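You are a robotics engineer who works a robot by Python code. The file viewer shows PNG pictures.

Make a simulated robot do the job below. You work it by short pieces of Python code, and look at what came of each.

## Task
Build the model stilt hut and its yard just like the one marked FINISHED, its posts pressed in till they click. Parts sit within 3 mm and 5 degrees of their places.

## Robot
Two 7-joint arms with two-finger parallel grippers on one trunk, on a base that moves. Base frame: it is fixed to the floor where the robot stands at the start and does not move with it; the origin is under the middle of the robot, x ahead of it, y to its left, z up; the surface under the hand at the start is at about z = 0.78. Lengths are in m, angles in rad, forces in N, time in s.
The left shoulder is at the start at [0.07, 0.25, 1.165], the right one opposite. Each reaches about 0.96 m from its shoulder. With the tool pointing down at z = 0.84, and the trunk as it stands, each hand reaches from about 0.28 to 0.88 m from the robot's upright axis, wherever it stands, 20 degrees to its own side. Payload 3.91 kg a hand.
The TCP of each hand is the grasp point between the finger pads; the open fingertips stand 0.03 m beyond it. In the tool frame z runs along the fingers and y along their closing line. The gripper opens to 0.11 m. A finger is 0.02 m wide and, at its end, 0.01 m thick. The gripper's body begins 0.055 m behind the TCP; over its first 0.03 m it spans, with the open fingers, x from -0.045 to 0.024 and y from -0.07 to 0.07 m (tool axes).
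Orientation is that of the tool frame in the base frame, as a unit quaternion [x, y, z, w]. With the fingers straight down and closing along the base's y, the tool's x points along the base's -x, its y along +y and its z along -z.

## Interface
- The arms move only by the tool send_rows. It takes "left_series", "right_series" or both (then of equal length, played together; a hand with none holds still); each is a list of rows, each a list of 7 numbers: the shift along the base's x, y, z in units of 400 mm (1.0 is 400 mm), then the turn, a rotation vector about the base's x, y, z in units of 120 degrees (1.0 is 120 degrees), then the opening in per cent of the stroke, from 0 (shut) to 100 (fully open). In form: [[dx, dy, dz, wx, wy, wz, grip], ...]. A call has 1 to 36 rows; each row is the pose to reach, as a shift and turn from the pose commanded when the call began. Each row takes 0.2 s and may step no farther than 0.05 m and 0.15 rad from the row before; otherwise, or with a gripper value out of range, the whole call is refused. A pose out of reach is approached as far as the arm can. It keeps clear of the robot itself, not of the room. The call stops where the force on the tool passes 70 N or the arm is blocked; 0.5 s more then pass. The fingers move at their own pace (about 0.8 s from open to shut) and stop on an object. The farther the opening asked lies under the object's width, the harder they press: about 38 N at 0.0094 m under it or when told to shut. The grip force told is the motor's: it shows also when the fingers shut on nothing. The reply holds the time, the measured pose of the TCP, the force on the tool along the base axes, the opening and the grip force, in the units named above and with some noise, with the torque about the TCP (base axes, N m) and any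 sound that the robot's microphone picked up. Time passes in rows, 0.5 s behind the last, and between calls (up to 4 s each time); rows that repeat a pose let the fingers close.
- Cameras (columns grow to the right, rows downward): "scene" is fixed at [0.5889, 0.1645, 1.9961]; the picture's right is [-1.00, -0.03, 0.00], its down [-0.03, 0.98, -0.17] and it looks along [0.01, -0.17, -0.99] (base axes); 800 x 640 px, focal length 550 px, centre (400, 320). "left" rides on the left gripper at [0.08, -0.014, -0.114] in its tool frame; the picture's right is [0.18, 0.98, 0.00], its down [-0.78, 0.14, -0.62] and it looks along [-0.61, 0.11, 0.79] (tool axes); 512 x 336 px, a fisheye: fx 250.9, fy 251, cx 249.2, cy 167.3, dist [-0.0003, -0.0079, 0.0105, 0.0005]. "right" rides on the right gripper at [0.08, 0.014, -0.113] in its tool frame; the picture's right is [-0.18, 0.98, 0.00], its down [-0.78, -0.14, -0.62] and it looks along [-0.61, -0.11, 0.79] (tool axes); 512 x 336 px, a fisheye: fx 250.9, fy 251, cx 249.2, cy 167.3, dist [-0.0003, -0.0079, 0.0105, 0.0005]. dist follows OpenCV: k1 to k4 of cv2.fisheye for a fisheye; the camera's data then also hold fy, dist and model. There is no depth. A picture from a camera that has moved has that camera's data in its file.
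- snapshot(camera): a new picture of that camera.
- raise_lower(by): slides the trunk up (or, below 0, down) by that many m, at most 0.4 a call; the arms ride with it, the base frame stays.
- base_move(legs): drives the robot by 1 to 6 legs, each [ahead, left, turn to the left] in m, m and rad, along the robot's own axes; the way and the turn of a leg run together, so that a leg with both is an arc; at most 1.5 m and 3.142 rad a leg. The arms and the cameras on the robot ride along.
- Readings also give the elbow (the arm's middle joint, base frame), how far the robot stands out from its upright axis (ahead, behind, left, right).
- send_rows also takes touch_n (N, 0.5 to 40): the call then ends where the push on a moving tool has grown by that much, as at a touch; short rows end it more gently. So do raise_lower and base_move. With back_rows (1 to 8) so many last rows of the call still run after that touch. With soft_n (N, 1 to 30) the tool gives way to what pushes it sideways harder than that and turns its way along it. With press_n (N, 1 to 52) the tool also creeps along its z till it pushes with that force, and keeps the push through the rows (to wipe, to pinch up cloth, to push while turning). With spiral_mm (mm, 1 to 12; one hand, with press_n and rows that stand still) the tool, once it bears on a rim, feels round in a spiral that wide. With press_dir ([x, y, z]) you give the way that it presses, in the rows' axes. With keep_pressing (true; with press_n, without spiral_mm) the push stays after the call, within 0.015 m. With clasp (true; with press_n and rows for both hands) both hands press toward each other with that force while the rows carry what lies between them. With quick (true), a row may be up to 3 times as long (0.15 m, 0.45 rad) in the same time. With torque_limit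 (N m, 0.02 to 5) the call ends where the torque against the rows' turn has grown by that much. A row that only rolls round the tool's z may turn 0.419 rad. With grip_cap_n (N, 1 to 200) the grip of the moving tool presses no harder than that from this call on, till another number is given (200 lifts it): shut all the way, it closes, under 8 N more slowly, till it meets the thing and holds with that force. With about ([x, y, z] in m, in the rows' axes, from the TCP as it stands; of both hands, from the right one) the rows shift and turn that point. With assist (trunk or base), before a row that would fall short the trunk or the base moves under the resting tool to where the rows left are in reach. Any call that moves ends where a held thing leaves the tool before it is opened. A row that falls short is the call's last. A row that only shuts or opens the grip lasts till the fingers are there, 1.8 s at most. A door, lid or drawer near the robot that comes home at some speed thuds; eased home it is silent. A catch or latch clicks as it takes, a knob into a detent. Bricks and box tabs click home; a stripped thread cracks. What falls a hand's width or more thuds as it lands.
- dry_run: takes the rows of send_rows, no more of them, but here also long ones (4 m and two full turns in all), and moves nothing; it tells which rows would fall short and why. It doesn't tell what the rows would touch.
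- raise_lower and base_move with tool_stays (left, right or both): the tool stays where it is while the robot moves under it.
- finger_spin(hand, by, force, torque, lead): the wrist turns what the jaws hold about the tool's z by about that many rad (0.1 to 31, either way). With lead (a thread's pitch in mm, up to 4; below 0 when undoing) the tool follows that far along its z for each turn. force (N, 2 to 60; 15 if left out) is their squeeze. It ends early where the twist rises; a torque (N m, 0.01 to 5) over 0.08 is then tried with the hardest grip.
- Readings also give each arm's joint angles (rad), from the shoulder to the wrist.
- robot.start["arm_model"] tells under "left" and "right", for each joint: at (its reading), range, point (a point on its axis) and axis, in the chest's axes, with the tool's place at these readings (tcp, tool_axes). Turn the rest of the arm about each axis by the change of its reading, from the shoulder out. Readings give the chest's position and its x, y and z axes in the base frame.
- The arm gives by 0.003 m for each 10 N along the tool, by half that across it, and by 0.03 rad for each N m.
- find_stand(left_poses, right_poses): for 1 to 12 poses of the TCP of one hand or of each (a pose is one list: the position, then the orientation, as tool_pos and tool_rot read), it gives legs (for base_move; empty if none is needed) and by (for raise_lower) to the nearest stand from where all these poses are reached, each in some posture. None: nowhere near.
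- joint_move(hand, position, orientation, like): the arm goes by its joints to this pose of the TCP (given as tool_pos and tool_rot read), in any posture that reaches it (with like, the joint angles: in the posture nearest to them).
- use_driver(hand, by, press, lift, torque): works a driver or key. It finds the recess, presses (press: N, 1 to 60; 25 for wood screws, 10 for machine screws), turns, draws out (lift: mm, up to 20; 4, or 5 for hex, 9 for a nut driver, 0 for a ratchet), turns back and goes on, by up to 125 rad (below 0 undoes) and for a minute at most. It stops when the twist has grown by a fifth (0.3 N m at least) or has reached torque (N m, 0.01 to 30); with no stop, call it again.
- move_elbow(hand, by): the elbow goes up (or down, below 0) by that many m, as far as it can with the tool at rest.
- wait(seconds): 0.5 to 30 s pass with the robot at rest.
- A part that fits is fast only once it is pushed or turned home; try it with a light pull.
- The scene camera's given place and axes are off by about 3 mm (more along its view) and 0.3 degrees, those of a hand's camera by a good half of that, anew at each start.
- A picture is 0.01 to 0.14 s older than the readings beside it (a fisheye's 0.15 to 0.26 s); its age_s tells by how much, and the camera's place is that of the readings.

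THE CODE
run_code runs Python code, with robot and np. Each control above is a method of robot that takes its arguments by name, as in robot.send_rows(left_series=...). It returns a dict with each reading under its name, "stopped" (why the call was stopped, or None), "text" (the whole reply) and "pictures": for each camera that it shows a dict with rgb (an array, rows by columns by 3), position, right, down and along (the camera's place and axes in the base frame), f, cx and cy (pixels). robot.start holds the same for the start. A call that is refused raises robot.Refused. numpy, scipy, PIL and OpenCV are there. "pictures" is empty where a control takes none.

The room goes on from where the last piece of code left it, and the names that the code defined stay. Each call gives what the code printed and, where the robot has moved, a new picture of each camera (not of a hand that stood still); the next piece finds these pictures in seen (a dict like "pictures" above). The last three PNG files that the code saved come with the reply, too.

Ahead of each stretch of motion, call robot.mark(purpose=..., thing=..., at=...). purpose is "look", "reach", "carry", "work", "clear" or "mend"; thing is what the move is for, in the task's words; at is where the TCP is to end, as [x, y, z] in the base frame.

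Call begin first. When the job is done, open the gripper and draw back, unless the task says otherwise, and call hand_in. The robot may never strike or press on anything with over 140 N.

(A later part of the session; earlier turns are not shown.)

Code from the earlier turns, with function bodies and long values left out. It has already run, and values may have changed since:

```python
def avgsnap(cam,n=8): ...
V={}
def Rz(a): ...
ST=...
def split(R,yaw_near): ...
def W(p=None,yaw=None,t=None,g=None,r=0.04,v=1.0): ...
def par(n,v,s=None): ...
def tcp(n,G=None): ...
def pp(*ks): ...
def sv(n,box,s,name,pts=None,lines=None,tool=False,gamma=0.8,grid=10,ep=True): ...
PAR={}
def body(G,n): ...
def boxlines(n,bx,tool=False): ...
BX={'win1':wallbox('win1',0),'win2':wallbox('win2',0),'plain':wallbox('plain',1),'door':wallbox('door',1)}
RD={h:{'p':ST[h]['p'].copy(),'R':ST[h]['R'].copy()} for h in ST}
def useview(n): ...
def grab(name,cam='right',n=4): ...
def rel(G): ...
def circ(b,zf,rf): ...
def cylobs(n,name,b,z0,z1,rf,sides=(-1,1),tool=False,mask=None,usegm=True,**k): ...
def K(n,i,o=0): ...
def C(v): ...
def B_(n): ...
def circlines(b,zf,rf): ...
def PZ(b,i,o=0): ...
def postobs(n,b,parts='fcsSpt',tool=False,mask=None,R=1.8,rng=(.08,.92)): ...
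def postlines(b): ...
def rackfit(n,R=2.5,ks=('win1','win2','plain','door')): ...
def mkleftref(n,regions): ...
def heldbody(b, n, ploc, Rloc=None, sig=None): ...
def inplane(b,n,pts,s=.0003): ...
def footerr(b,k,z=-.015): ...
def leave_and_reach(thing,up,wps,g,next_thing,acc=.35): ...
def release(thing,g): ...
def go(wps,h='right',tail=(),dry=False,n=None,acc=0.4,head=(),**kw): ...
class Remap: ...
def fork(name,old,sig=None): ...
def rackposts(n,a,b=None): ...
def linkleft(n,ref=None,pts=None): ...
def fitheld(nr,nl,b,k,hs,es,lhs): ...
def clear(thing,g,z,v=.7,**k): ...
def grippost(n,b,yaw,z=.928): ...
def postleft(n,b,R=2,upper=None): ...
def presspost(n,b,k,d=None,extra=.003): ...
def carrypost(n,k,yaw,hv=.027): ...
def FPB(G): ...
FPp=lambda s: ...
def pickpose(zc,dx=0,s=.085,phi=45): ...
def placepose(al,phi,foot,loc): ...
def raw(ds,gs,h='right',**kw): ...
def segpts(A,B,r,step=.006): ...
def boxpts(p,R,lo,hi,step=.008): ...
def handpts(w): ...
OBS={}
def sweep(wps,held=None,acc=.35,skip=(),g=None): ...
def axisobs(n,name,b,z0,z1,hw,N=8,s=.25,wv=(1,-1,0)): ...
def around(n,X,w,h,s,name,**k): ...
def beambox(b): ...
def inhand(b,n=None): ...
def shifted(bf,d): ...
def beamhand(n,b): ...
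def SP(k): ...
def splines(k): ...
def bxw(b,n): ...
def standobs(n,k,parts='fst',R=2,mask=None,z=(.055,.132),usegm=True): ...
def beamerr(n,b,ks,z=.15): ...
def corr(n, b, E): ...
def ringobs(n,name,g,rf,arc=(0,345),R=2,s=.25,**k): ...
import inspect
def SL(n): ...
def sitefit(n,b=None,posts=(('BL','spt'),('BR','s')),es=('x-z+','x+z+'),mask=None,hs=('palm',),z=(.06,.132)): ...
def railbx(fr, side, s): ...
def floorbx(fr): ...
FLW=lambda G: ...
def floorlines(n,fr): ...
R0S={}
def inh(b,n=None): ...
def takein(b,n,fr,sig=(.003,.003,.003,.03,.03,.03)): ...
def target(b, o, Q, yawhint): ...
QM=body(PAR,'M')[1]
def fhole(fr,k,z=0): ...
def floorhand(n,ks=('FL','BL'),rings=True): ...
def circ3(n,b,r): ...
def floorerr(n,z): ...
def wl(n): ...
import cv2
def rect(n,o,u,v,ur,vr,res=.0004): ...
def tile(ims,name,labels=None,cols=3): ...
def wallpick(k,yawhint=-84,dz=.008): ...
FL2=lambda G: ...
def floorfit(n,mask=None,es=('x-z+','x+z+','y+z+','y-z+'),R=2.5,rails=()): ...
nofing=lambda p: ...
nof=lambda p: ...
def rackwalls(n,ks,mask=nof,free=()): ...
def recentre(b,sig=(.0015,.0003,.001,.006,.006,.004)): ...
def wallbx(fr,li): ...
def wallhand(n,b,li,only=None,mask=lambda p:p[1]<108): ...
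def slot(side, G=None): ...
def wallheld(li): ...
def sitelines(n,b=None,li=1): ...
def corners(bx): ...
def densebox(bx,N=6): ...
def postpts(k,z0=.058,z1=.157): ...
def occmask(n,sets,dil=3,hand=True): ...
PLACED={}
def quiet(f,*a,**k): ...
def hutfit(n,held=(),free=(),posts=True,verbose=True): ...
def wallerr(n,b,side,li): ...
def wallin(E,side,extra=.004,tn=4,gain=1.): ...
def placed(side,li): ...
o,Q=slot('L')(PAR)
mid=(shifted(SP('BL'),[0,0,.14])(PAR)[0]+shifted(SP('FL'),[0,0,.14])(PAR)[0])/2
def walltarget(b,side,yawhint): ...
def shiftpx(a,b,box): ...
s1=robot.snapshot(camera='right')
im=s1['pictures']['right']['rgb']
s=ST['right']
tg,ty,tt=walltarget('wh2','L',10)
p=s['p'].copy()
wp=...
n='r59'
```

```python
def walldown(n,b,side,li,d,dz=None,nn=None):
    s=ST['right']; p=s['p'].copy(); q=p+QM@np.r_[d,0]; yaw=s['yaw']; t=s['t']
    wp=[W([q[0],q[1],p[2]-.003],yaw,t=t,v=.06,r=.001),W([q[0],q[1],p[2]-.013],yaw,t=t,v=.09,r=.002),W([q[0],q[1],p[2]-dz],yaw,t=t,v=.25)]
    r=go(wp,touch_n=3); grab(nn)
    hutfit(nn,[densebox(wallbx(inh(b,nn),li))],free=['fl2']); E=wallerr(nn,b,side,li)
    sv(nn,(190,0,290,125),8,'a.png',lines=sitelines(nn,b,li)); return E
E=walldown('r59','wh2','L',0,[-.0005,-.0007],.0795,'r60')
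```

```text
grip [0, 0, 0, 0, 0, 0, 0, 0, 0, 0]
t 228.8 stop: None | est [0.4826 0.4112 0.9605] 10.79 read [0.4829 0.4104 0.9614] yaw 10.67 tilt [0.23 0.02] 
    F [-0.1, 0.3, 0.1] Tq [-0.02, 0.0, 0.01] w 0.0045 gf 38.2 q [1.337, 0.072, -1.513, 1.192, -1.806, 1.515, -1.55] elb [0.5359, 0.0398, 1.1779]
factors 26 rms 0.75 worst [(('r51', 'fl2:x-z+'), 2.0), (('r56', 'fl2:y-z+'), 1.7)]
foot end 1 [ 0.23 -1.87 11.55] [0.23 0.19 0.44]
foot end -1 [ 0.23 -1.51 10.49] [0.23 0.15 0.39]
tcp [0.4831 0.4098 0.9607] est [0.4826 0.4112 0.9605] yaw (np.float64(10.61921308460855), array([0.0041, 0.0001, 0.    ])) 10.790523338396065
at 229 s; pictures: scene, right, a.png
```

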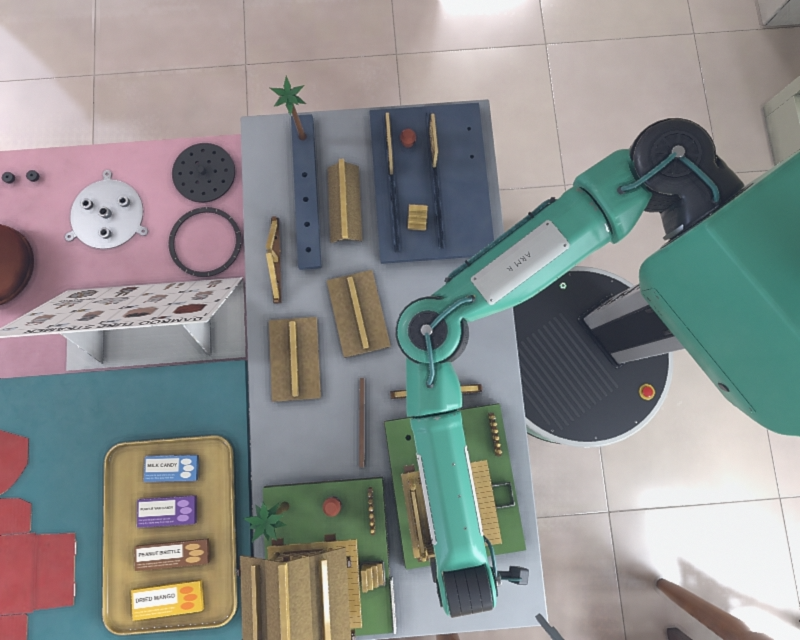

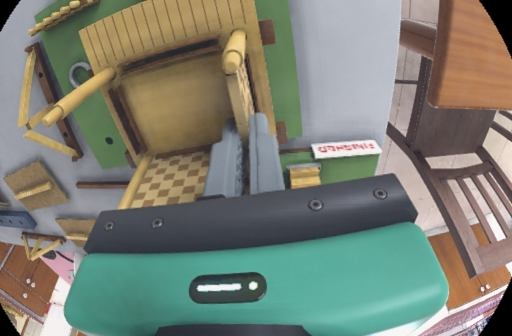

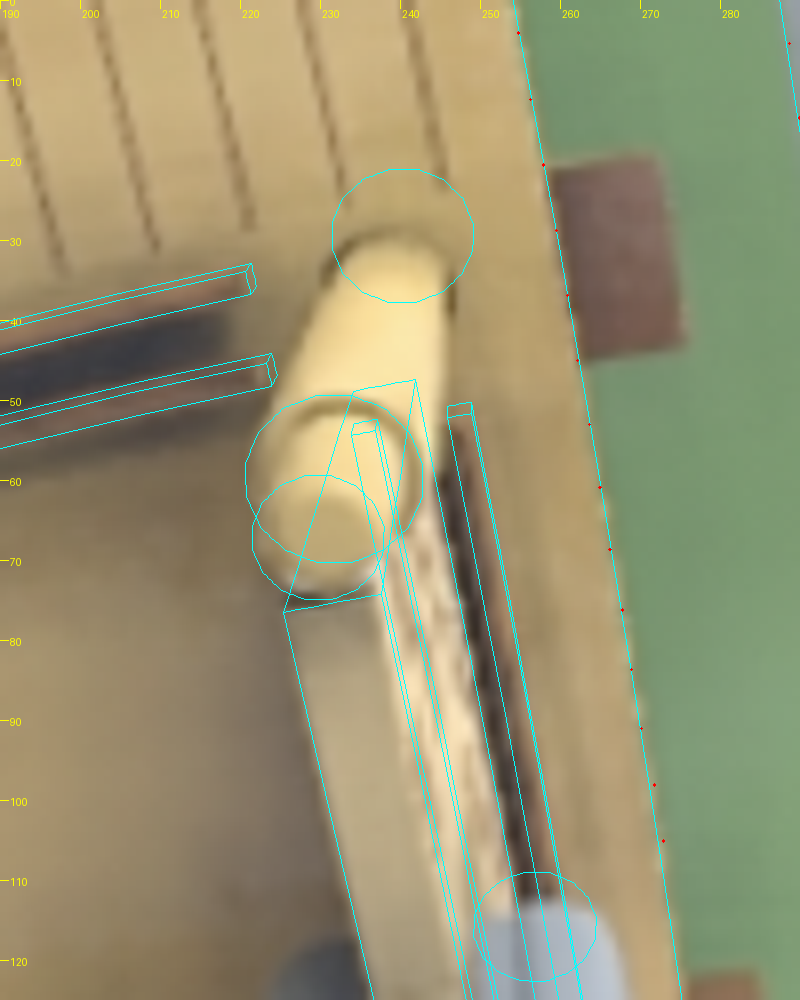

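```python
z0=RD['right']['p'][2]; r=wallin(E,'L',gain=.9); print('went down',z0-RD['right']['p'][2])
grab('r61'); n='r61'
hutfit(n,[densebox(wallbx(inh('wh2',n),0))],free=['fl2']); E=wallerr(n,'wh2','L',0)
```

```text
shift [-0.11  1.52  0.  ] dyaw 0.23
grip [0, 0, 0, 0, 0, 0, 0, 0]
t 231.1 stop: stopped in row 8 (right hand): the force on the tool changed by as much as was asked; the commanded pose now lies on the row's line, as far along as the tool got | est [0.4832 0.4125 0.9485] 10.67 read [0.4832 0.4125 0.9485] yaw 10.67 tilt [0.34 0.03] 
    F [0.6, 1.3, 0.0] Tq [0.04, 0.0, -0.01] w 0.0045 gf 37.7 q [1.325, 0.065, -1.524, 1.176, -1.815, 1.497, -1.557] elb [0.5339, 0.0391, 1.1725]
   > stopped in row 8 (right hand): the force on the tool changed by as much as was asked; the commanded pose now lies on the row's line, as far along as the tool got
went down 0.012900000000000023
factors 30 rms 0.81 worst [(('r51', 'fl2:x-z+'), 1.9), (('r56', 'fl2:y-z+'), 1.7), (('r61', 'TFR'), 1.5)]
foot end 1 [ 0.53  0.09 -0.8 ] [0.2  0.17 0.44]
foot end -1 [ 0.54  0.37 -1.69] [0.2  0.12 0.38]
tcp [0.4832 0.4117 0.9485] est [0.4832 0.4125 0.9485] yaw (np.float64(10.665220927090191), array([0.0046, 0.0018, 0.    ])) 10.668880074063456
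at 231 s; pictures: scene, right
```

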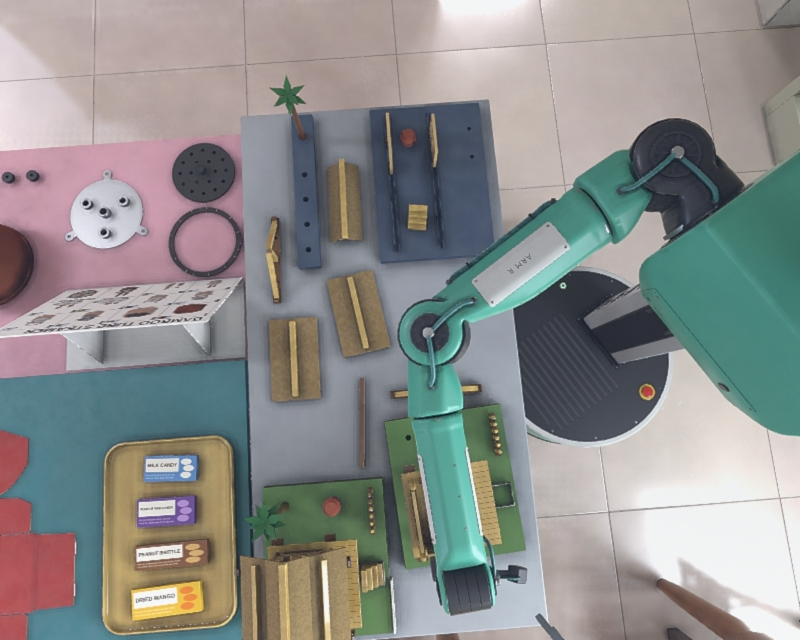

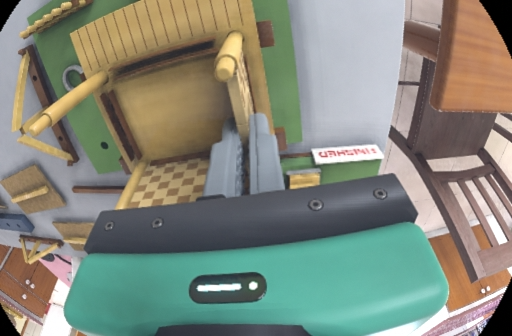

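```python
placed('L',0); useview('r61')
r=clear('left window wall',26,1.0,v=.7,yaw=ST['right']['yaw'])
p=ST['right']['p'].copy(); pk,yp=wallpick('win2')
wp=[W([p[0],p[1]-.01,1.025],8,g=26,r=.02),W([.55,.05,1.025],-45,r=.1),W([pk[0],pk[1]+.0,.965],yp,r=.035),W(pk,yp,g=26,v=.35)]
r=go(wp,dry=True); sweep(wp,g=.028)
assert 'every row' in r['text']
robot.mark(purpose='reach',thing='right window wall',at=[float(x) for x in pk])
r=go(wp); grab('r62'); n='r62'
rackwalls(n,['win2','door'])
p,R=tcp(n); o,Q=body(PAR,'win2'); print(p,R.T@(o-p),(R.T@Q).round(4),split(R,-84))
sv(n,(130,0,460,220),3.3,'a.png',lines=wl(n))
```

```text
grip [26, 26, 26, 26, 26]
t 232.7 stop: None | est [0.4832 0.4117 1.    ] 10.67 read [0.483  0.412  1.0006] yaw 10.67 tilt [ 0.24 -0.09] 
    F [-0.4, 0.3, 0.5] Tq [0.04, 0.0, 0.01] w 0.0287 gf 0.1 q [1.389, 0.073, -1.491, 1.21, -1.768, 1.562, -1.541] elb [0.5432, 0.0416, 1.1975]
25 rows: every row is in reach
26 rows; nearest: [((0.011, 23), ('hand', 'win2')), ((0.034, 0), ('hand', 'wallL')), ((0.04, 0), ('hand', 'postFL')), ((0.043, 0), ('hand', 'postBL')), ((0.044, 3), ('hand', 'postFR')), ((0.047, 4), ('hand', 'postBR'))]
grip [26, 26, 26, 26, 26, 26, 26, 26, 26, 26, 26, 26, 26, 26, 26, 26, 26, 26, 26, 26, 26, 26, 26, 26, 26]
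t 238.6 stop: None | est [ 0.53   -0.4416  0.8863] -83.74 read [ 0.5309 -0.4409  0.8869] yaw -83.51 tilt [-0.34  0.31] 
    F [-0.5, 1.3, -0.2] Tq [0.03, 0.0, 0.03] w 0.0287 gf 0.0 q [1.089, 2.087, -1.936, 2.04, -1.733, 0.77, -1.051] elb [0.3123, -0.5752, 1.3505]
no edge r62 win2:x-z+
no edge r62 door:x-z+
no edge r62 win2:x-z+
no edge r62 door:x-z+
factors 6 rms 0.63 worst []
[ 0.5312 -0.4415  0.8866] [ 0.0001 -0.0012  0.0083] [[ 1.      0.0039 -0.0052]
 [ 0.0039 -1.     -0.0077]
 [-0.0053  0.0077 -1.    ]] (np.float64(-83.51518652756418), array([-0.0054,  0.0049,  0.    ]))
at 239 s; pictures: scene, right, a.png
```

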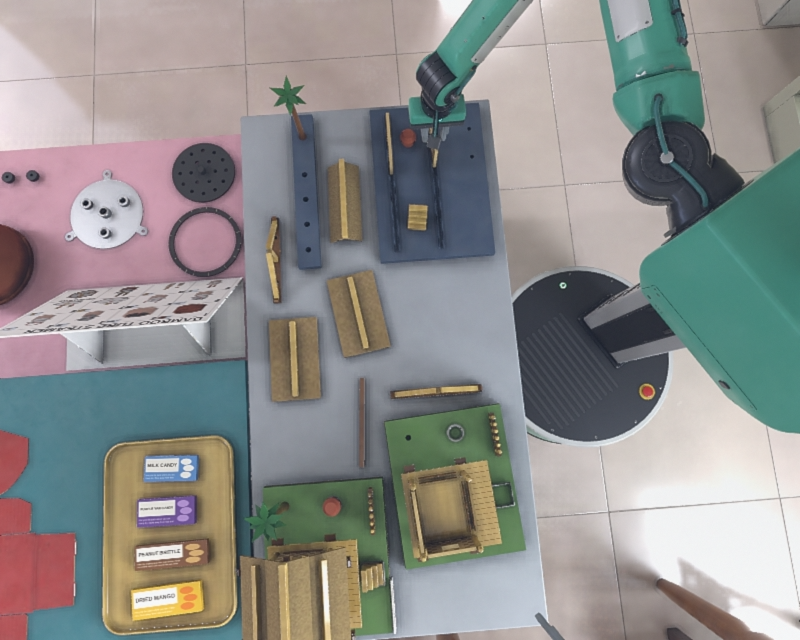

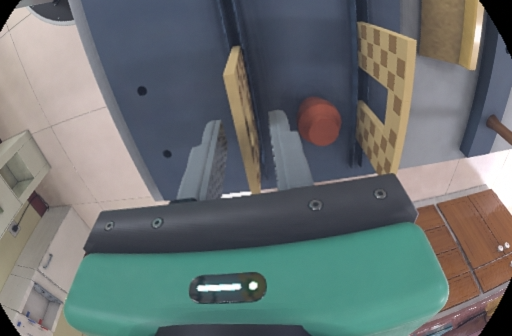

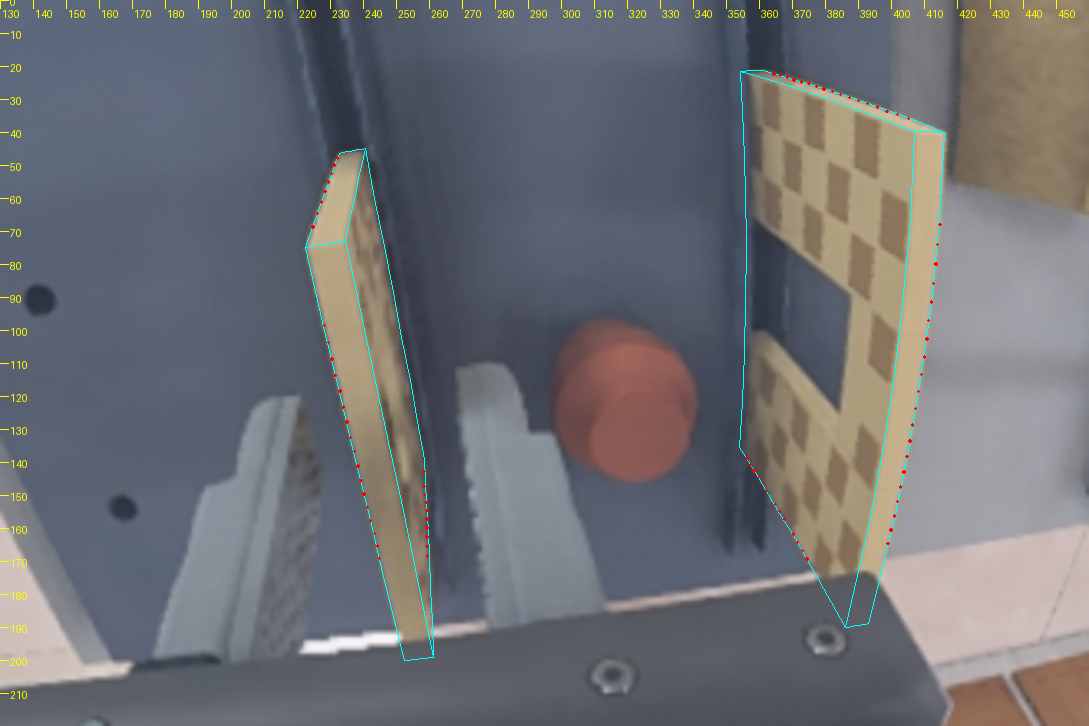

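```python
r=raw([[-.0005,0,0]],[0]); grab('r63'); n='r63'
takein('wh3','r62',lambda G:body(G,'win2')); recentre('wh3'); wallhand(n,'wh3',0,only=['y-z-','y+z+','x+y+','x+z-'])
OBS.pop('win2'); s=ST['right']
rackwalls(n,['door']); print(tcp(n)[0],s['p'])
tg,ty,tt=walltarget('wh3','R',10); print(tg,ty,tt); tg[2]=1.040; p=s['p'].copy()
wp=[W([p[0],p[1],.905],s['yaw'],v=.3,r=.005),W([p[0],p[1],.99],s['yaw'],v=.8,r=.03),W([.56,-.08,1.07],(ty-84)/2,r=.08),W([tg[0],tg[1]-.01,1.075],ty,r=.025),W(tg,ty,v=.2)]
r=go(wp,dry=True,acc=.35); sweep(wp,wallheld(0),g=.006)
```

```text
t 239.4 stop: None | est [ 0.5295 -0.4416  0.8863] -83.74 read [ 0.5309 -0.4409  0.887 ] yaw -83.51 tilt [-0.34  0.31] 
    F [0.2, -0.6, -0.1] Tq [0.0, 0.01, 0.01] w 0.0046 gf 38.1 q [1.089, 2.086, -1.936, 2.04, -1.731, 0.77, -1.051] elb [0.3123, -0.5752, 1.3505]
wh3 [ 0.0001 -0.0012  0.0083 -0.0077  0.0053  0.0039] [[1.0, 0.0, -0.0], [0.0, -1.0, -0.0], [-0.0, 0.0, -1.0]]
factors 4 rms 0.83 worst [(('r63', 'wh3:y-z-'), 1.5)]
  wh3 [-0.0012  0.0001  0.0085  0.0016  0.0049  0.0011] +- [0.35 0.17 0.9  2.21 4.24 3.27]
no edge r63 door:x-z+
no edge r63 door:x-z+
factors 3 rms 0.44 worst []
[ 0.5302 -0.4405  0.8867] [ 0.5295 -0.4416  0.8863]
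[0.5063 0.29   0.95  ] 10.80822881040804 [ 0.0025 -0.0045  0.    ]
24 rows: every row is in reach
24 rows; nearest: [((0.001, 23), ('held', 'postFR')), ((0.002, 23), ('held', 'postBR')), ((0.017, 23), ('held', 'wallB'))]
at 239 s; pictures: scene, right
```

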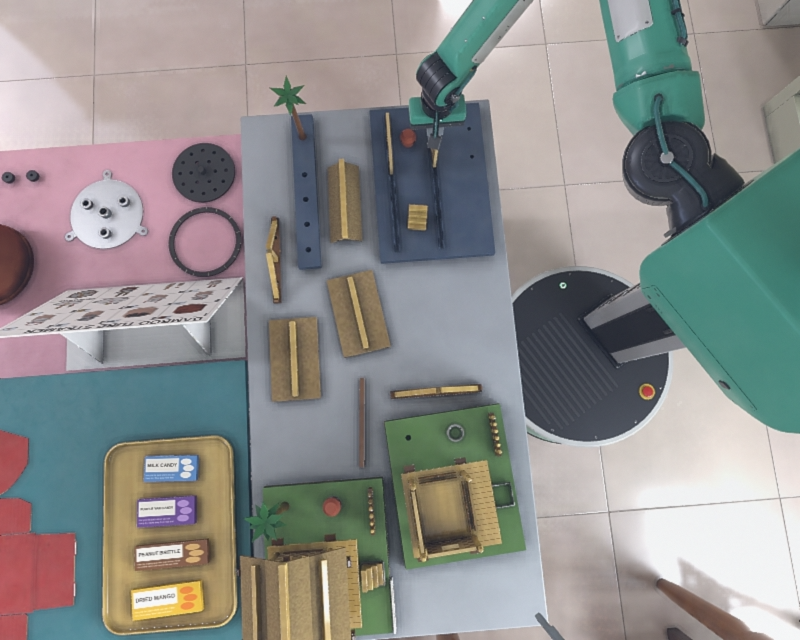

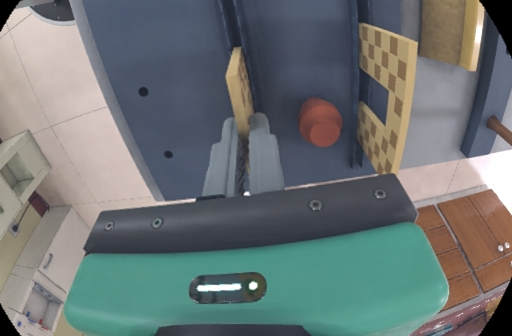

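```python
robot.mark(purpose='carry',thing='right window wall',at=[float(tg[0]),float(tg[1]),0.949])
r=go(wp,acc=.35); grab('r64'); n='r64'
wallhand(n,'wh3',0,only=['y-z-','y+z+','x+y+'])
hutfit(n,[densebox(wallbx(inh('wh3',n),0))],free=['fl2']); E=wallerr(n,'wh3','R',0)
sv(n,(150,0,420,190),4,'a.png',lines=sitelines(n,'wh3',0)+boxlines(n,PLACED['B'])+boxlines(n,PLACED['L']))
```

```text
grip [0, 0, 0, 0, 0, 0, 0, 0, 0, 0, 0, 0, 0, 0, 0, 0, 0, 0, 0, 0, 0, 0, 0, 0]
t 245.3 stop: None | est [0.5063 0.29   1.04  ] 10.81 read [0.5059 0.2914 1.0388] yaw 10.91 tilt [ 0.26 -0.32] 
    F [-0.6, 0.4, 0.2] Tq [-0.02, 0.02, 0.0] w 0.0046 gf 37.9 q [1.332, 0.379, -1.344, 1.641, -1.796, 1.714, -1.454] elb [0.597, -0.0707, 1.1832]
factors 7 rms 0.79 worst [(('r63', 'wh3:y-z-'), 1.5)]
  wh3 [-0.0012  0.0001  0.0086  0.0019  0.0045  0.0013] +- [0.31 0.16 0.88 1.7  3.64 3.02]
factors 31 rms 0.79 worst [(('r51', 'fl2:x-z+'), 1.9), (('r56', 'fl2:y-z+'), 1.7), (('r64', 'TFR'), 1.6)]
foot end 1 [ 0.12  3.27 89.02] [0.36 0.35 0.47]
foot end -1 [ 0.13  3.21 88.73] [0.36 0.31 0.45]
tcp [0.5059 0.2929 1.0389] est [0.5063 0.29   1.04  ] yaw (np.float64(10.870542396658374), array([ 0.0057, -0.0041,  0.    ])) 10.808228810408036
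at 245 s; pictures: scene, right, a.png
```

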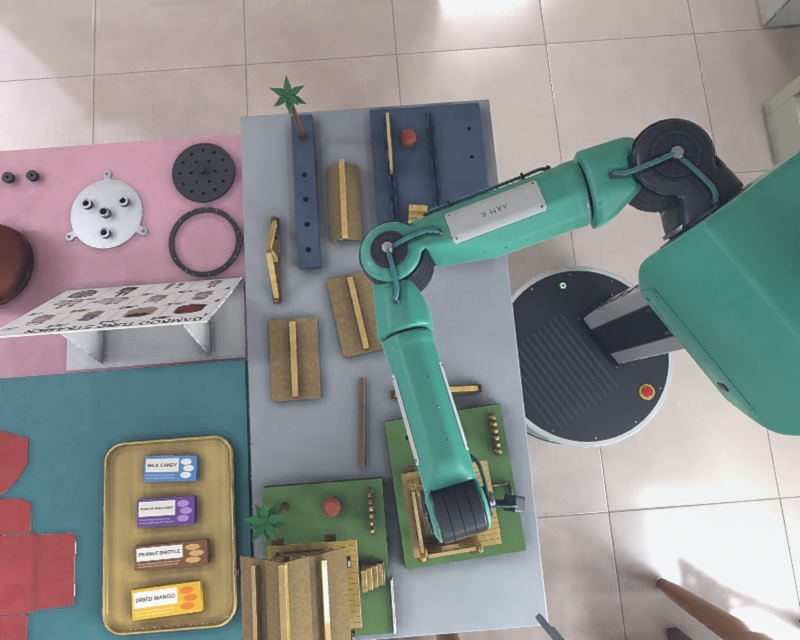

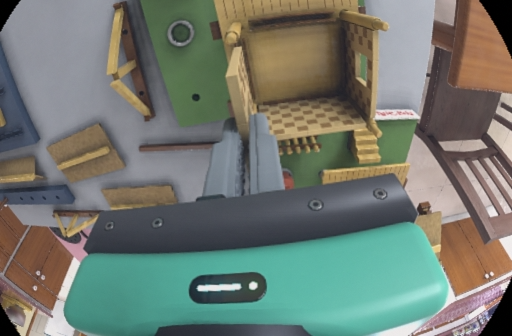

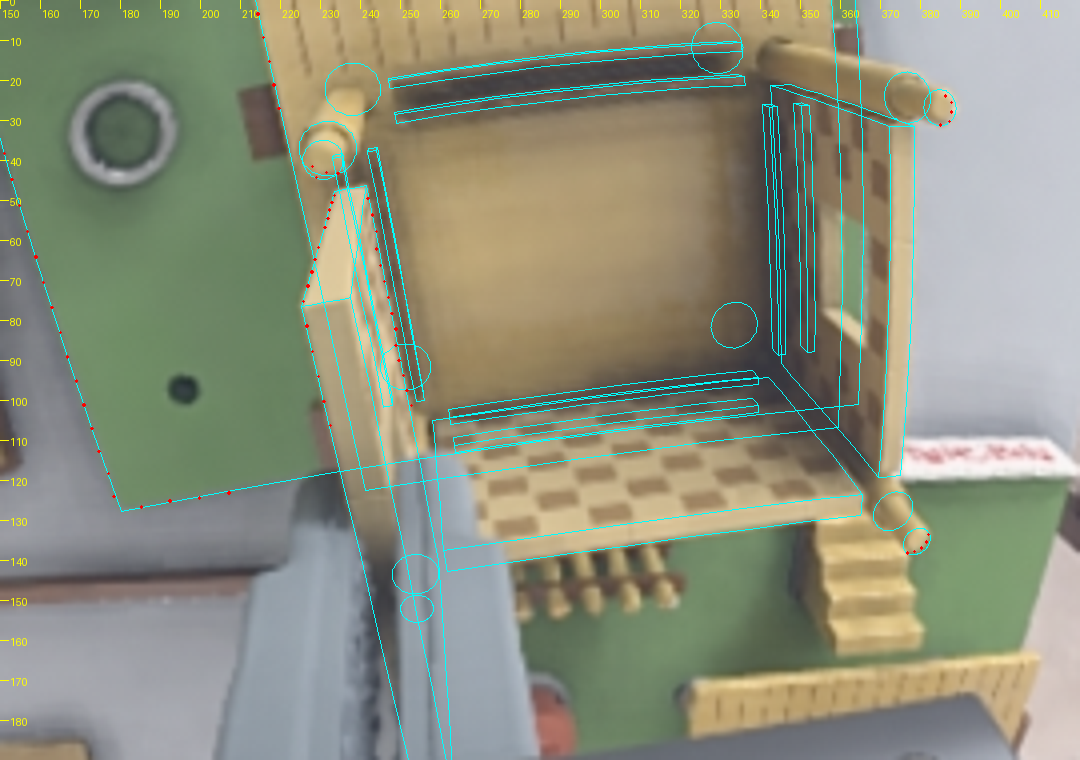

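```python
E=walldown('r64','wh3','R',0,[0,-.001],.078,'r65')
```

```text
grip [0, 0, 0, 0, 0, 0, 0, 0, 0, 0]
t 249.0 stop: None | est [0.5065 0.2891 0.962 ] 10.81 read [0.508  0.2907 0.9616] yaw 10.91 tilt [ 0.26 -0.32] 
    F [-0.3, -0.3, -0.5] Tq [0.01, 0.01, -0.02] w 0.0046 gf 37.9 q [1.237, 0.38, -1.412, 1.604, -1.888, 1.606, -1.48] elb [0.5876, -0.0742, 1.144]
factors 32 rms 0.78 worst [(('r51', 'fl2:x-z+'), 2.0), (('r56', 'fl2:y-z+'), 1.7), (('r65', 'fl2:y+z+'), 1.6)]
foot end 1 [ 1.37 -0.03 13.6 ] [0.29 0.22 0.35]
foot end -1 [ 1.37 -0.09 13.28] [0.29 0.16 0.28]
tcp [0.5074 0.2902 0.9635] est [0.5065 0.2891 0.962 ] yaw (np.float64(10.874486357310895), array([ 0.0041, -0.0051,  0.    ])) 10.808228810408036
at 249 s; pictures: scene, right, a.png
```

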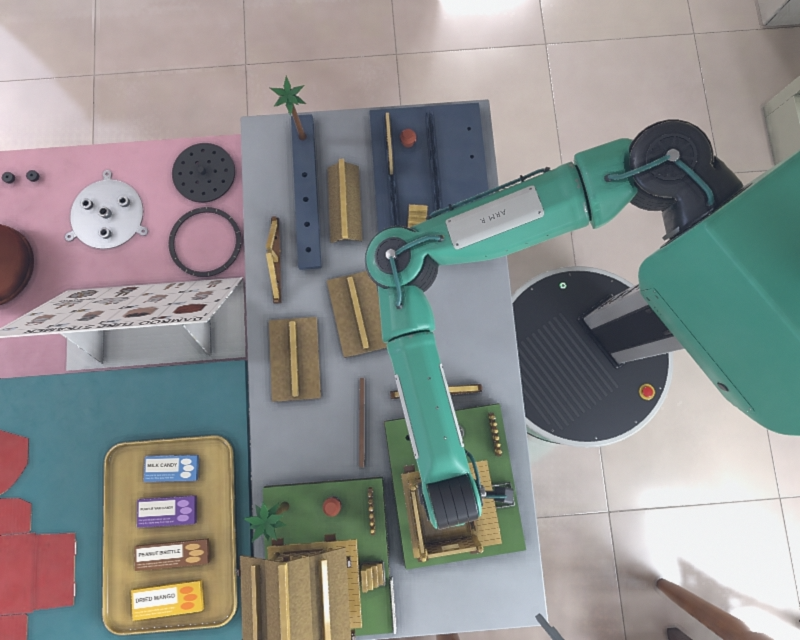

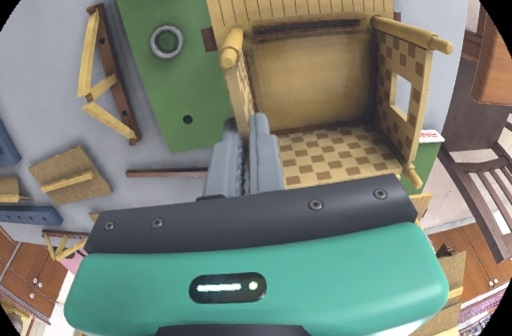

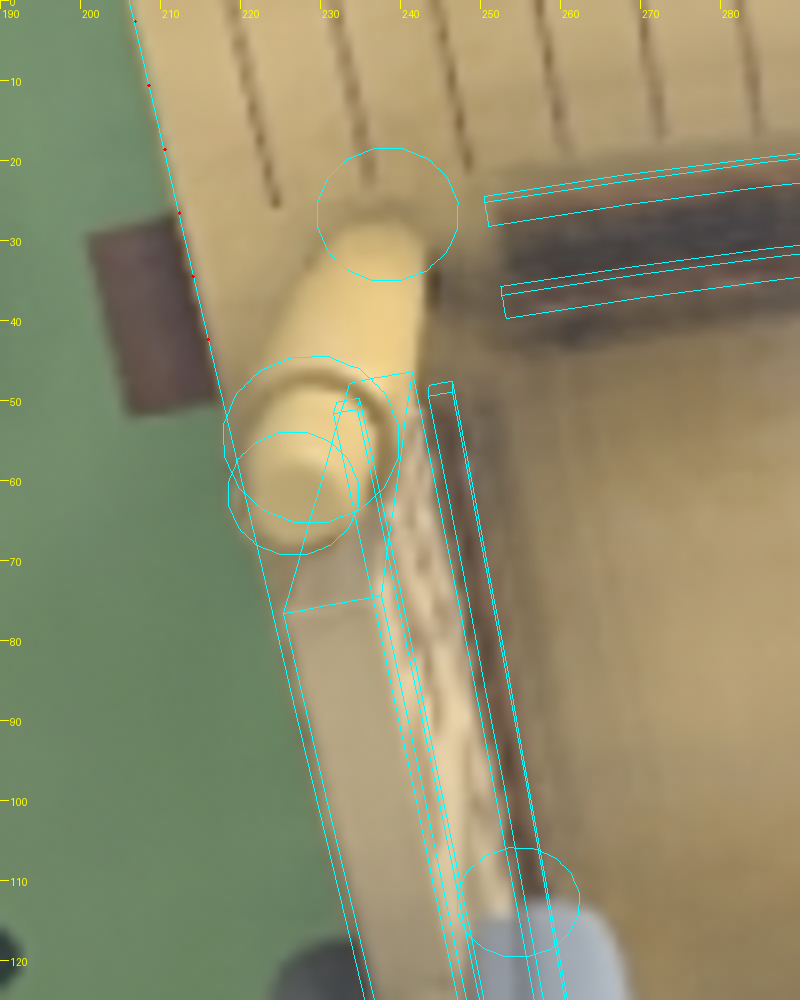

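```python
z0=RD['right']['p'][2]; E2=E.copy(); E2[:,0]*=1.5; r=wallin(E2,'R',gain=.9); print('went down',z0-RD['right']['p'][2])
grab('r66'); n='r66'
hutfit(n,[densebox(wallbx(inh('wh3',n),0))],free=['fl2']); E=wallerr(n,'wh3','R',0)
```

```text
shift [-1.03  0.06  0.  ] dyaw -0.04
grip [0, 0, 0, 0, 0, 0, 0, 0, 0]
t 251.3 stop: stopped in row 9 (right hand): the force on the tool changed by as much as was asked; the commanded pose now lies on the row's line, as far along as the tool got | est [0.5059 0.2901 0.9492] 10.91 read [0.5059 0.2901 0.9492] yaw 10.91 tilt [ 0.25 -0.21] 
    F [-0.4, -0.2, -0.6] Tq [-0.02, 0.02, 0.03] w 0.0046 gf 38.3 q [1.223, 0.379, -1.424, 1.599, -1.902, 1.588, -1.482] elb [0.5838, -0.0734, 1.1399]
   > stopped in row 9 (right hand): the force on the tool changed by as much as was asked; the commanded pose now lies on the row's line, as far along as the tool got
went down 0.012399999999999967
factors 34 rms 0.84 worst [(('r51', 'fl2:x-z+'), 2.0), (('r56', 'fl2:y-z+'), 1.7), (('r66', 'fl2:y+z+'), 1.6), (('r65', 'fl2:y+z+'), 1.5)]
foot end 1 [-0.03 -0.25 -0.7 ] [0.29 0.21 0.33]
foot end -1 [-0.03 -0.28 -0.95] [0.29 0.14 0.27]
tcp [0.5061 0.2898 0.9492] est [0.5059 0.2901 0.9492] yaw (np.float64(10.863562240611992), array([ 0.0037, -0.0044,  0.    ])) 10.907837777182511
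at 251 s; pictures: scene, right
```

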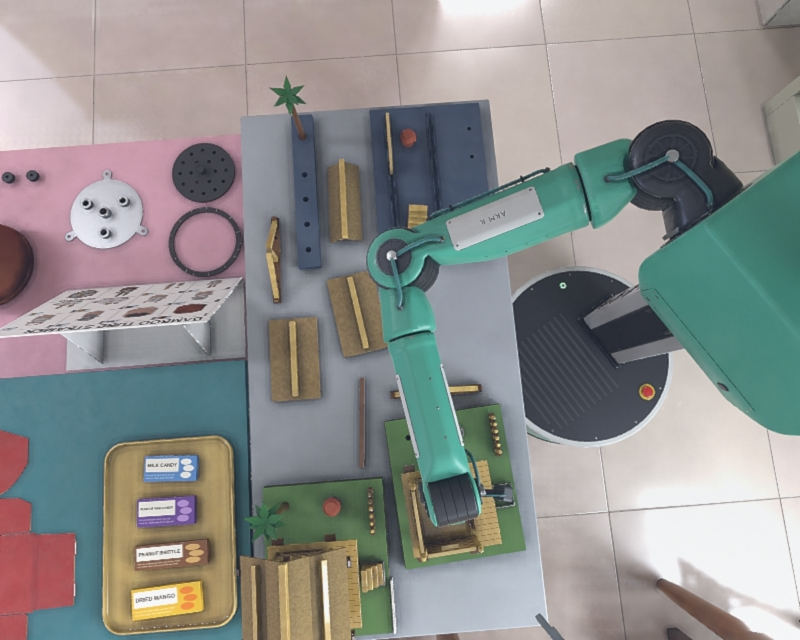

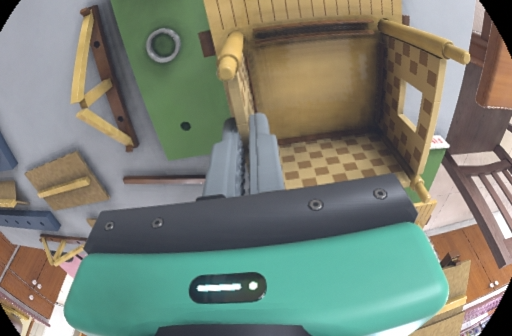

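```python
placed('R',0); useview('r66')
r=clear('right window wall',26,0.995,v=.7,yaw=ST['right']['yaw'])
p=ST['right']['p'].copy(); pk,yp=wallpick('door')
wp=[W([p[0]+.005,p[1]-.04,1.01],6,g=26,r=.03),W([.58,-.05,1.0],-45,r=.1),W([pk[0],pk[1]+.0,.965],yp,r=.035),W(pk,yp,g=26,v=.35)]
r=go(wp,dry=True); sweep(wp,g=.028)
assert 'every row' in r['text']
```

```text
grip [26, 26, 26, 26]
t 252.7 stop: None | est [0.5061 0.2898 0.995 ] 10.86 read [0.5048 0.2898 0.9964] yaw 10.91 tilt [ 0.14 -0.22] 
    F [-1.3, 1.0, 0.3] Tq [-0.01, 0.02, 0.01] w 0.0291 gf 0.1 q [1.281, 0.384, -1.389, 1.632, -1.845, 1.651, -1.463] elb [0.593, -0.0746, 1.1621]
22 rows: every row is in reach
23 rows; nearest: [((0.011, 20), ('hand', 'door')), ((0.027, 0), ('hand', 'wallR')), ((0.037, 0), ('hand', 'postFR')), ((0.039, 0), ('hand', 'postBR')), ((0.041, 22), ('hand', 'cap')), ((0.049, 0), ('hand', 'wallB'))]
at 253 s; pictures: scene, right
```

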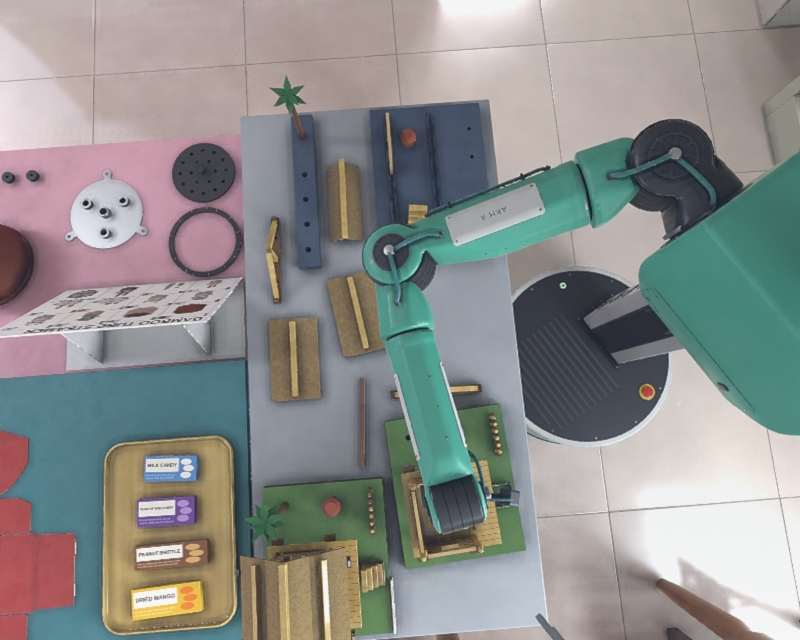

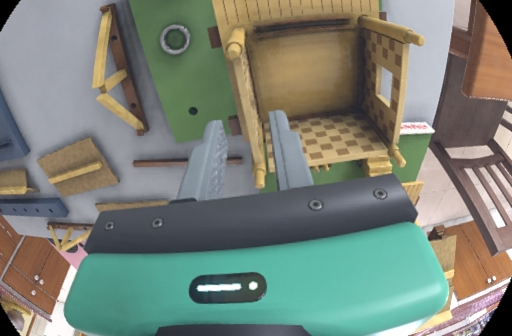

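```python
grab('r67'); hutfit('r67')
robot.mark(purpose='reach',thing='door wall',at=[float(x) for x in pk])
r=go(wp); grab('r68'); n='r68'
rackwalls(n,['door'])
p,R=tcp(n); o,Q=body(PAR,'door'); print(p,R.T@(o-p),(R.T@Q).round(4),split(R,-84))
sv(n,(130,0,460,220),3.3,'a.png',lines=boxlines(n,BX['door']))
```

```text
factors 7 rms 0.71 worst []
grip [26, 26, 26, 26, 26, 26, 26, 26, 26, 26, 26, 26, 26, 26, 26, 26, 26, 26, 26, 26, 26, 26]
t 258.3 stop: None | est [ 0.6293 -0.4306  0.8865] -83.61 read [ 0.6283 -0.4303  0.8871] yaw -83.51 tilt [ 0.27 -0.39] 
    F [0.4, 0.5, -0.4] Tq [-0.01, -0.02, 0.01] w 0.0291 gf 0.0 q [0.904, 1.913, -1.681, 1.824, -1.524, 0.792, -1.147] elb [0.3852, -0.5484, 1.3336]
no edge r68 door:x-z+
no edge r68 door:x-z+
factors 3 rms 0.42 worst []
[ 0.6283 -0.4308  0.8875] [-0.     0.001  0.009] [[ 1.      0.0015  0.0058]
 [ 0.0014 -1.      0.0096]
 [ 0.0058 -0.0096 -0.9999]] (np.float64(-83.53278173315474), array([ 0.0053, -0.0059,  0.    ]))
at 258 s; pictures: scene, right, a.png
```

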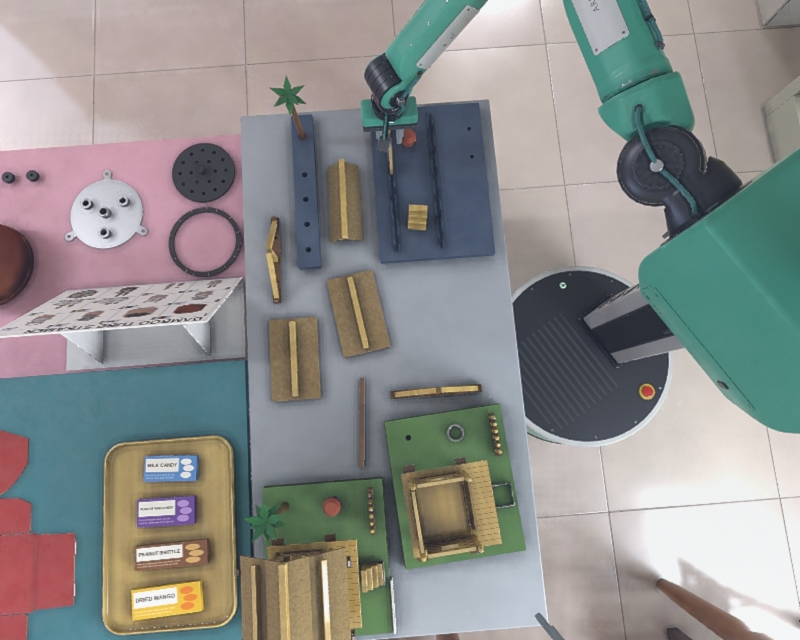

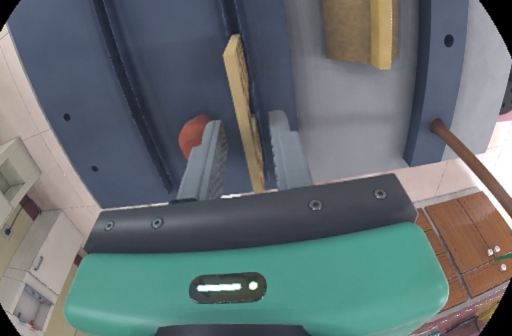

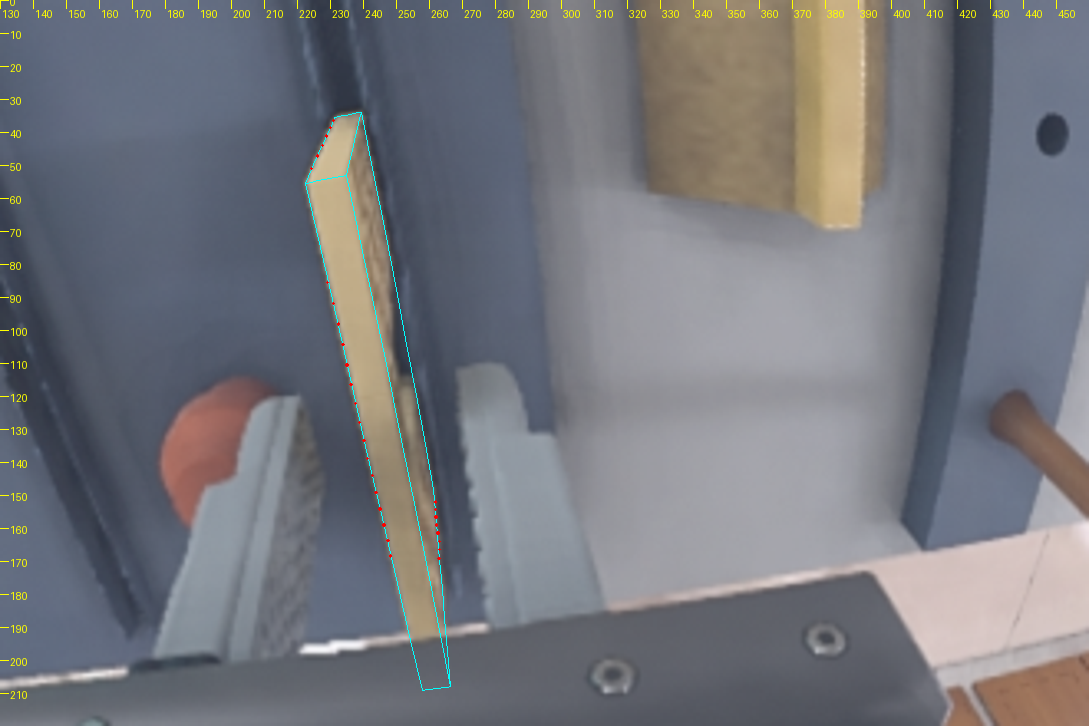

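```python
r=raw([[0,0,0]],[0]); grab('r69'); n='r69'
takein('wh4','r68',lambda G:body(G,'door')); recentre('wh4'); wallhand(n,'wh4',1,only=['y-z-','y+z+','x+y+','x+z-'],mask=lambda p:p[1]<108 and not(p[1]>72 and p[0]>243))
OBS.pop('door'); s=ST['right']
tg,ty,tt=walltarget('wh4','F',-80); print(tg,ty,tt); tg[2]=1.040; tg[:2]+=[.0003,-.0008]; p=s['p'].copy()
wp=[W([p[0],p[1],.905],s['yaw'],v=.3,r=.005),W([p[0],p[1],.97],s['yaw'],v=.8,r=.03),W([.55,-.05,1.07],(ty-84)/2,r=.08),W([tg[0],tg[1],1.088],ty,r=.025),W(tg,ty,v=.2)]
r=go(wp,dry=True,acc=.35); sweep(wp,wallheld(1),g=.006)
sv(n,(190,15,290,125),8,'a.png',lines=boxlines(n,wallbx(inh('wh4',n),1)))
```

```text
t 258.9 stop: None | est [ 0.6293 -0.4306  0.8865] -83.61 read [ 0.6286 -0.4305  0.8869] yaw -83.51 tilt [ 0.34 -0.31] 
    F [-0.4, -0.3, 0.3] Tq [-0.01, -0.01, -0.05] w 0.0048 gf 37.5 q [0.904, 1.913, -1.681, 1.822, -1.522, 0.792, -1.148] elb [0.3876, -0.5479, 1.3358]
wh4 [-0.      0.001   0.009   0.0096 -0.0058  0.0014] [[1.0, 0.0, 0.0], [0.0, -1.0, 0.0], [0.0, -0.0, -1.0]]
factors 4 rms 0.60 worst []
  wh4 [ 0.0001  0.      0.0089 -0.005  -0.005   0.0006] +- [0.27 0.18 0.9  2.12 3.55 3.33]
[0.4449 0.3415 0.9506] -79.19818551700759 [0.004  0.0059 0.    ]
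26 rows: every row is in reach
26 rows; nearest: [((0.001, 25), ('held', 'postFR')), ((0.002, 25), ('held', 'postFL')), ((0.016, 25), ('held', 'wallR')), ((0.017, 25), ('held', 'wallL'))]
at 259 s; pictures: scene, right, a.png
```

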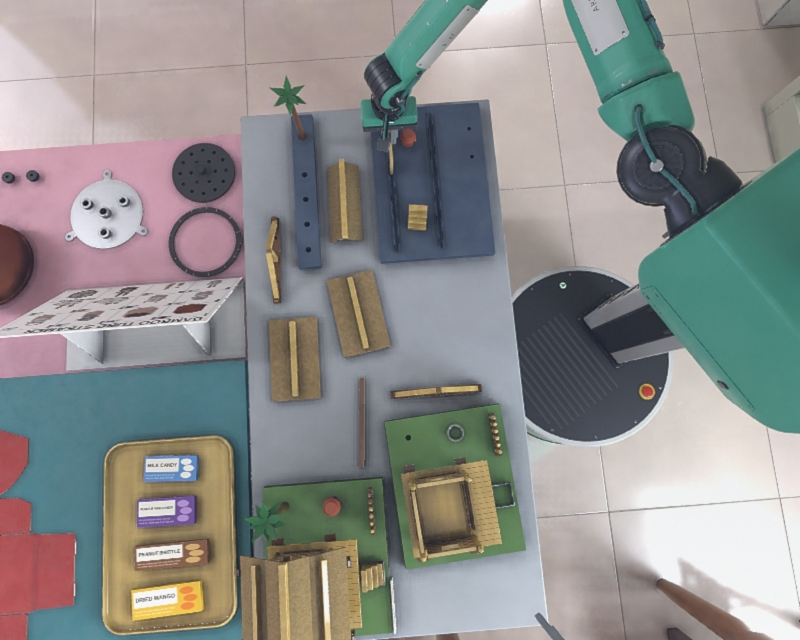

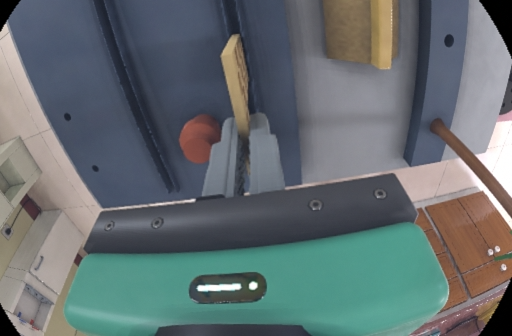

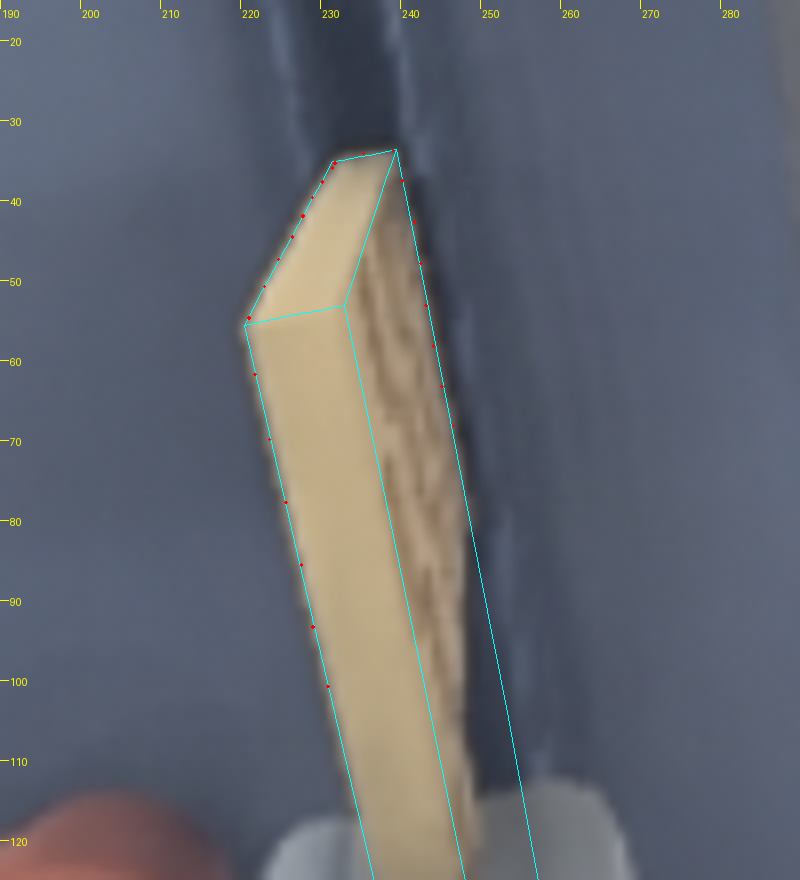

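```python
robot.mark(purpose='carry',thing='door wall',at=[float(tg[0]),float(tg[1]),0.949])
r=go(wp,acc=.35); grab('r70'); n='r70'
fork if 0 else None
x=PAR['wh4'].copy(); x[3]=0; R0S['wh4b']=R0S['wh4']; par('wh4b',x,[.0004,.0002,.0008,.004,.003,.003])
wallhand(n,'wh4b',1,only=['y-z-','y+z+','x+y+'],mask=lambda p:p[1]<108 and not(p[1]>72 and p[0]>243))
hutfit(n,[densebox(wallbx(inh('wh4b',n),1))],free=['fl2']); E=wallerr(n,'wh4b','F',1)
sv(n,(150,0,420,190),4,'a.png',lines=sitelines(n,'wh4b',1)+sum([boxlines(n,b) for b in PLACED.values()],[]))
```

```text
grip [0, 0, 0, 0, 0, 0, 0, 0, 0, 0, 0, 0, 0, 0, 0, 0, 0, 0, 0, 0, 0, 0, 0, 0, 0, 0]
t 265.1 stop: None | est [0.4452 0.3407 1.04  ] -79.20 read [0.4458 0.3413 1.0408] yaw -79.45 tilt [ 0.09 -0.07] 
    F [0.1, -0.2, -0.8] Tq [-0.02, -0.02, -0.01] w 0.0048 gf 37.8 q [1.403, 0.223, -1.442, 1.576, -1.742, 1.662, 0.236] elb [0.5754, -0.0082, 1.2029]
no edge r70 wh4b:y+z+
no edge r70 wh4b:y+z+
factors 2 rms 0.75 worst []
  wh4b [ 0.0006  0.0002  0.0093 -0.0064 -0.0037  0.0017] +- [0.23 0.17 0.79 2.51 2.8  2.76]
factors 39 rms 0.82 worst [(('r51', 'fl2:x-z+'), 2.0), (('r70', 'TFL'), 1.9), (('r56', 'fl2:y-z+'), 1.7), (('r66', 'fl2:y+z+'), 1.7), (('r65', 'fl2:y+z+'), 1.5)]
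foot end 1 [ 1.44  0.08 89.52] [0.32 0.28 0.44]
foot end -1 [ 0.68  0.09 90.01] [0.32 0.28 0.39]
tcp [0.445  0.3413 1.0407] est [0.4452 0.3407 1.04  ] yaw (np.float64(-79.53277483592436), array([ 0.0011, -0.0027,  0.    ])) -79.19818551700759
at 265 s; pictures: scene, right, a.png
```

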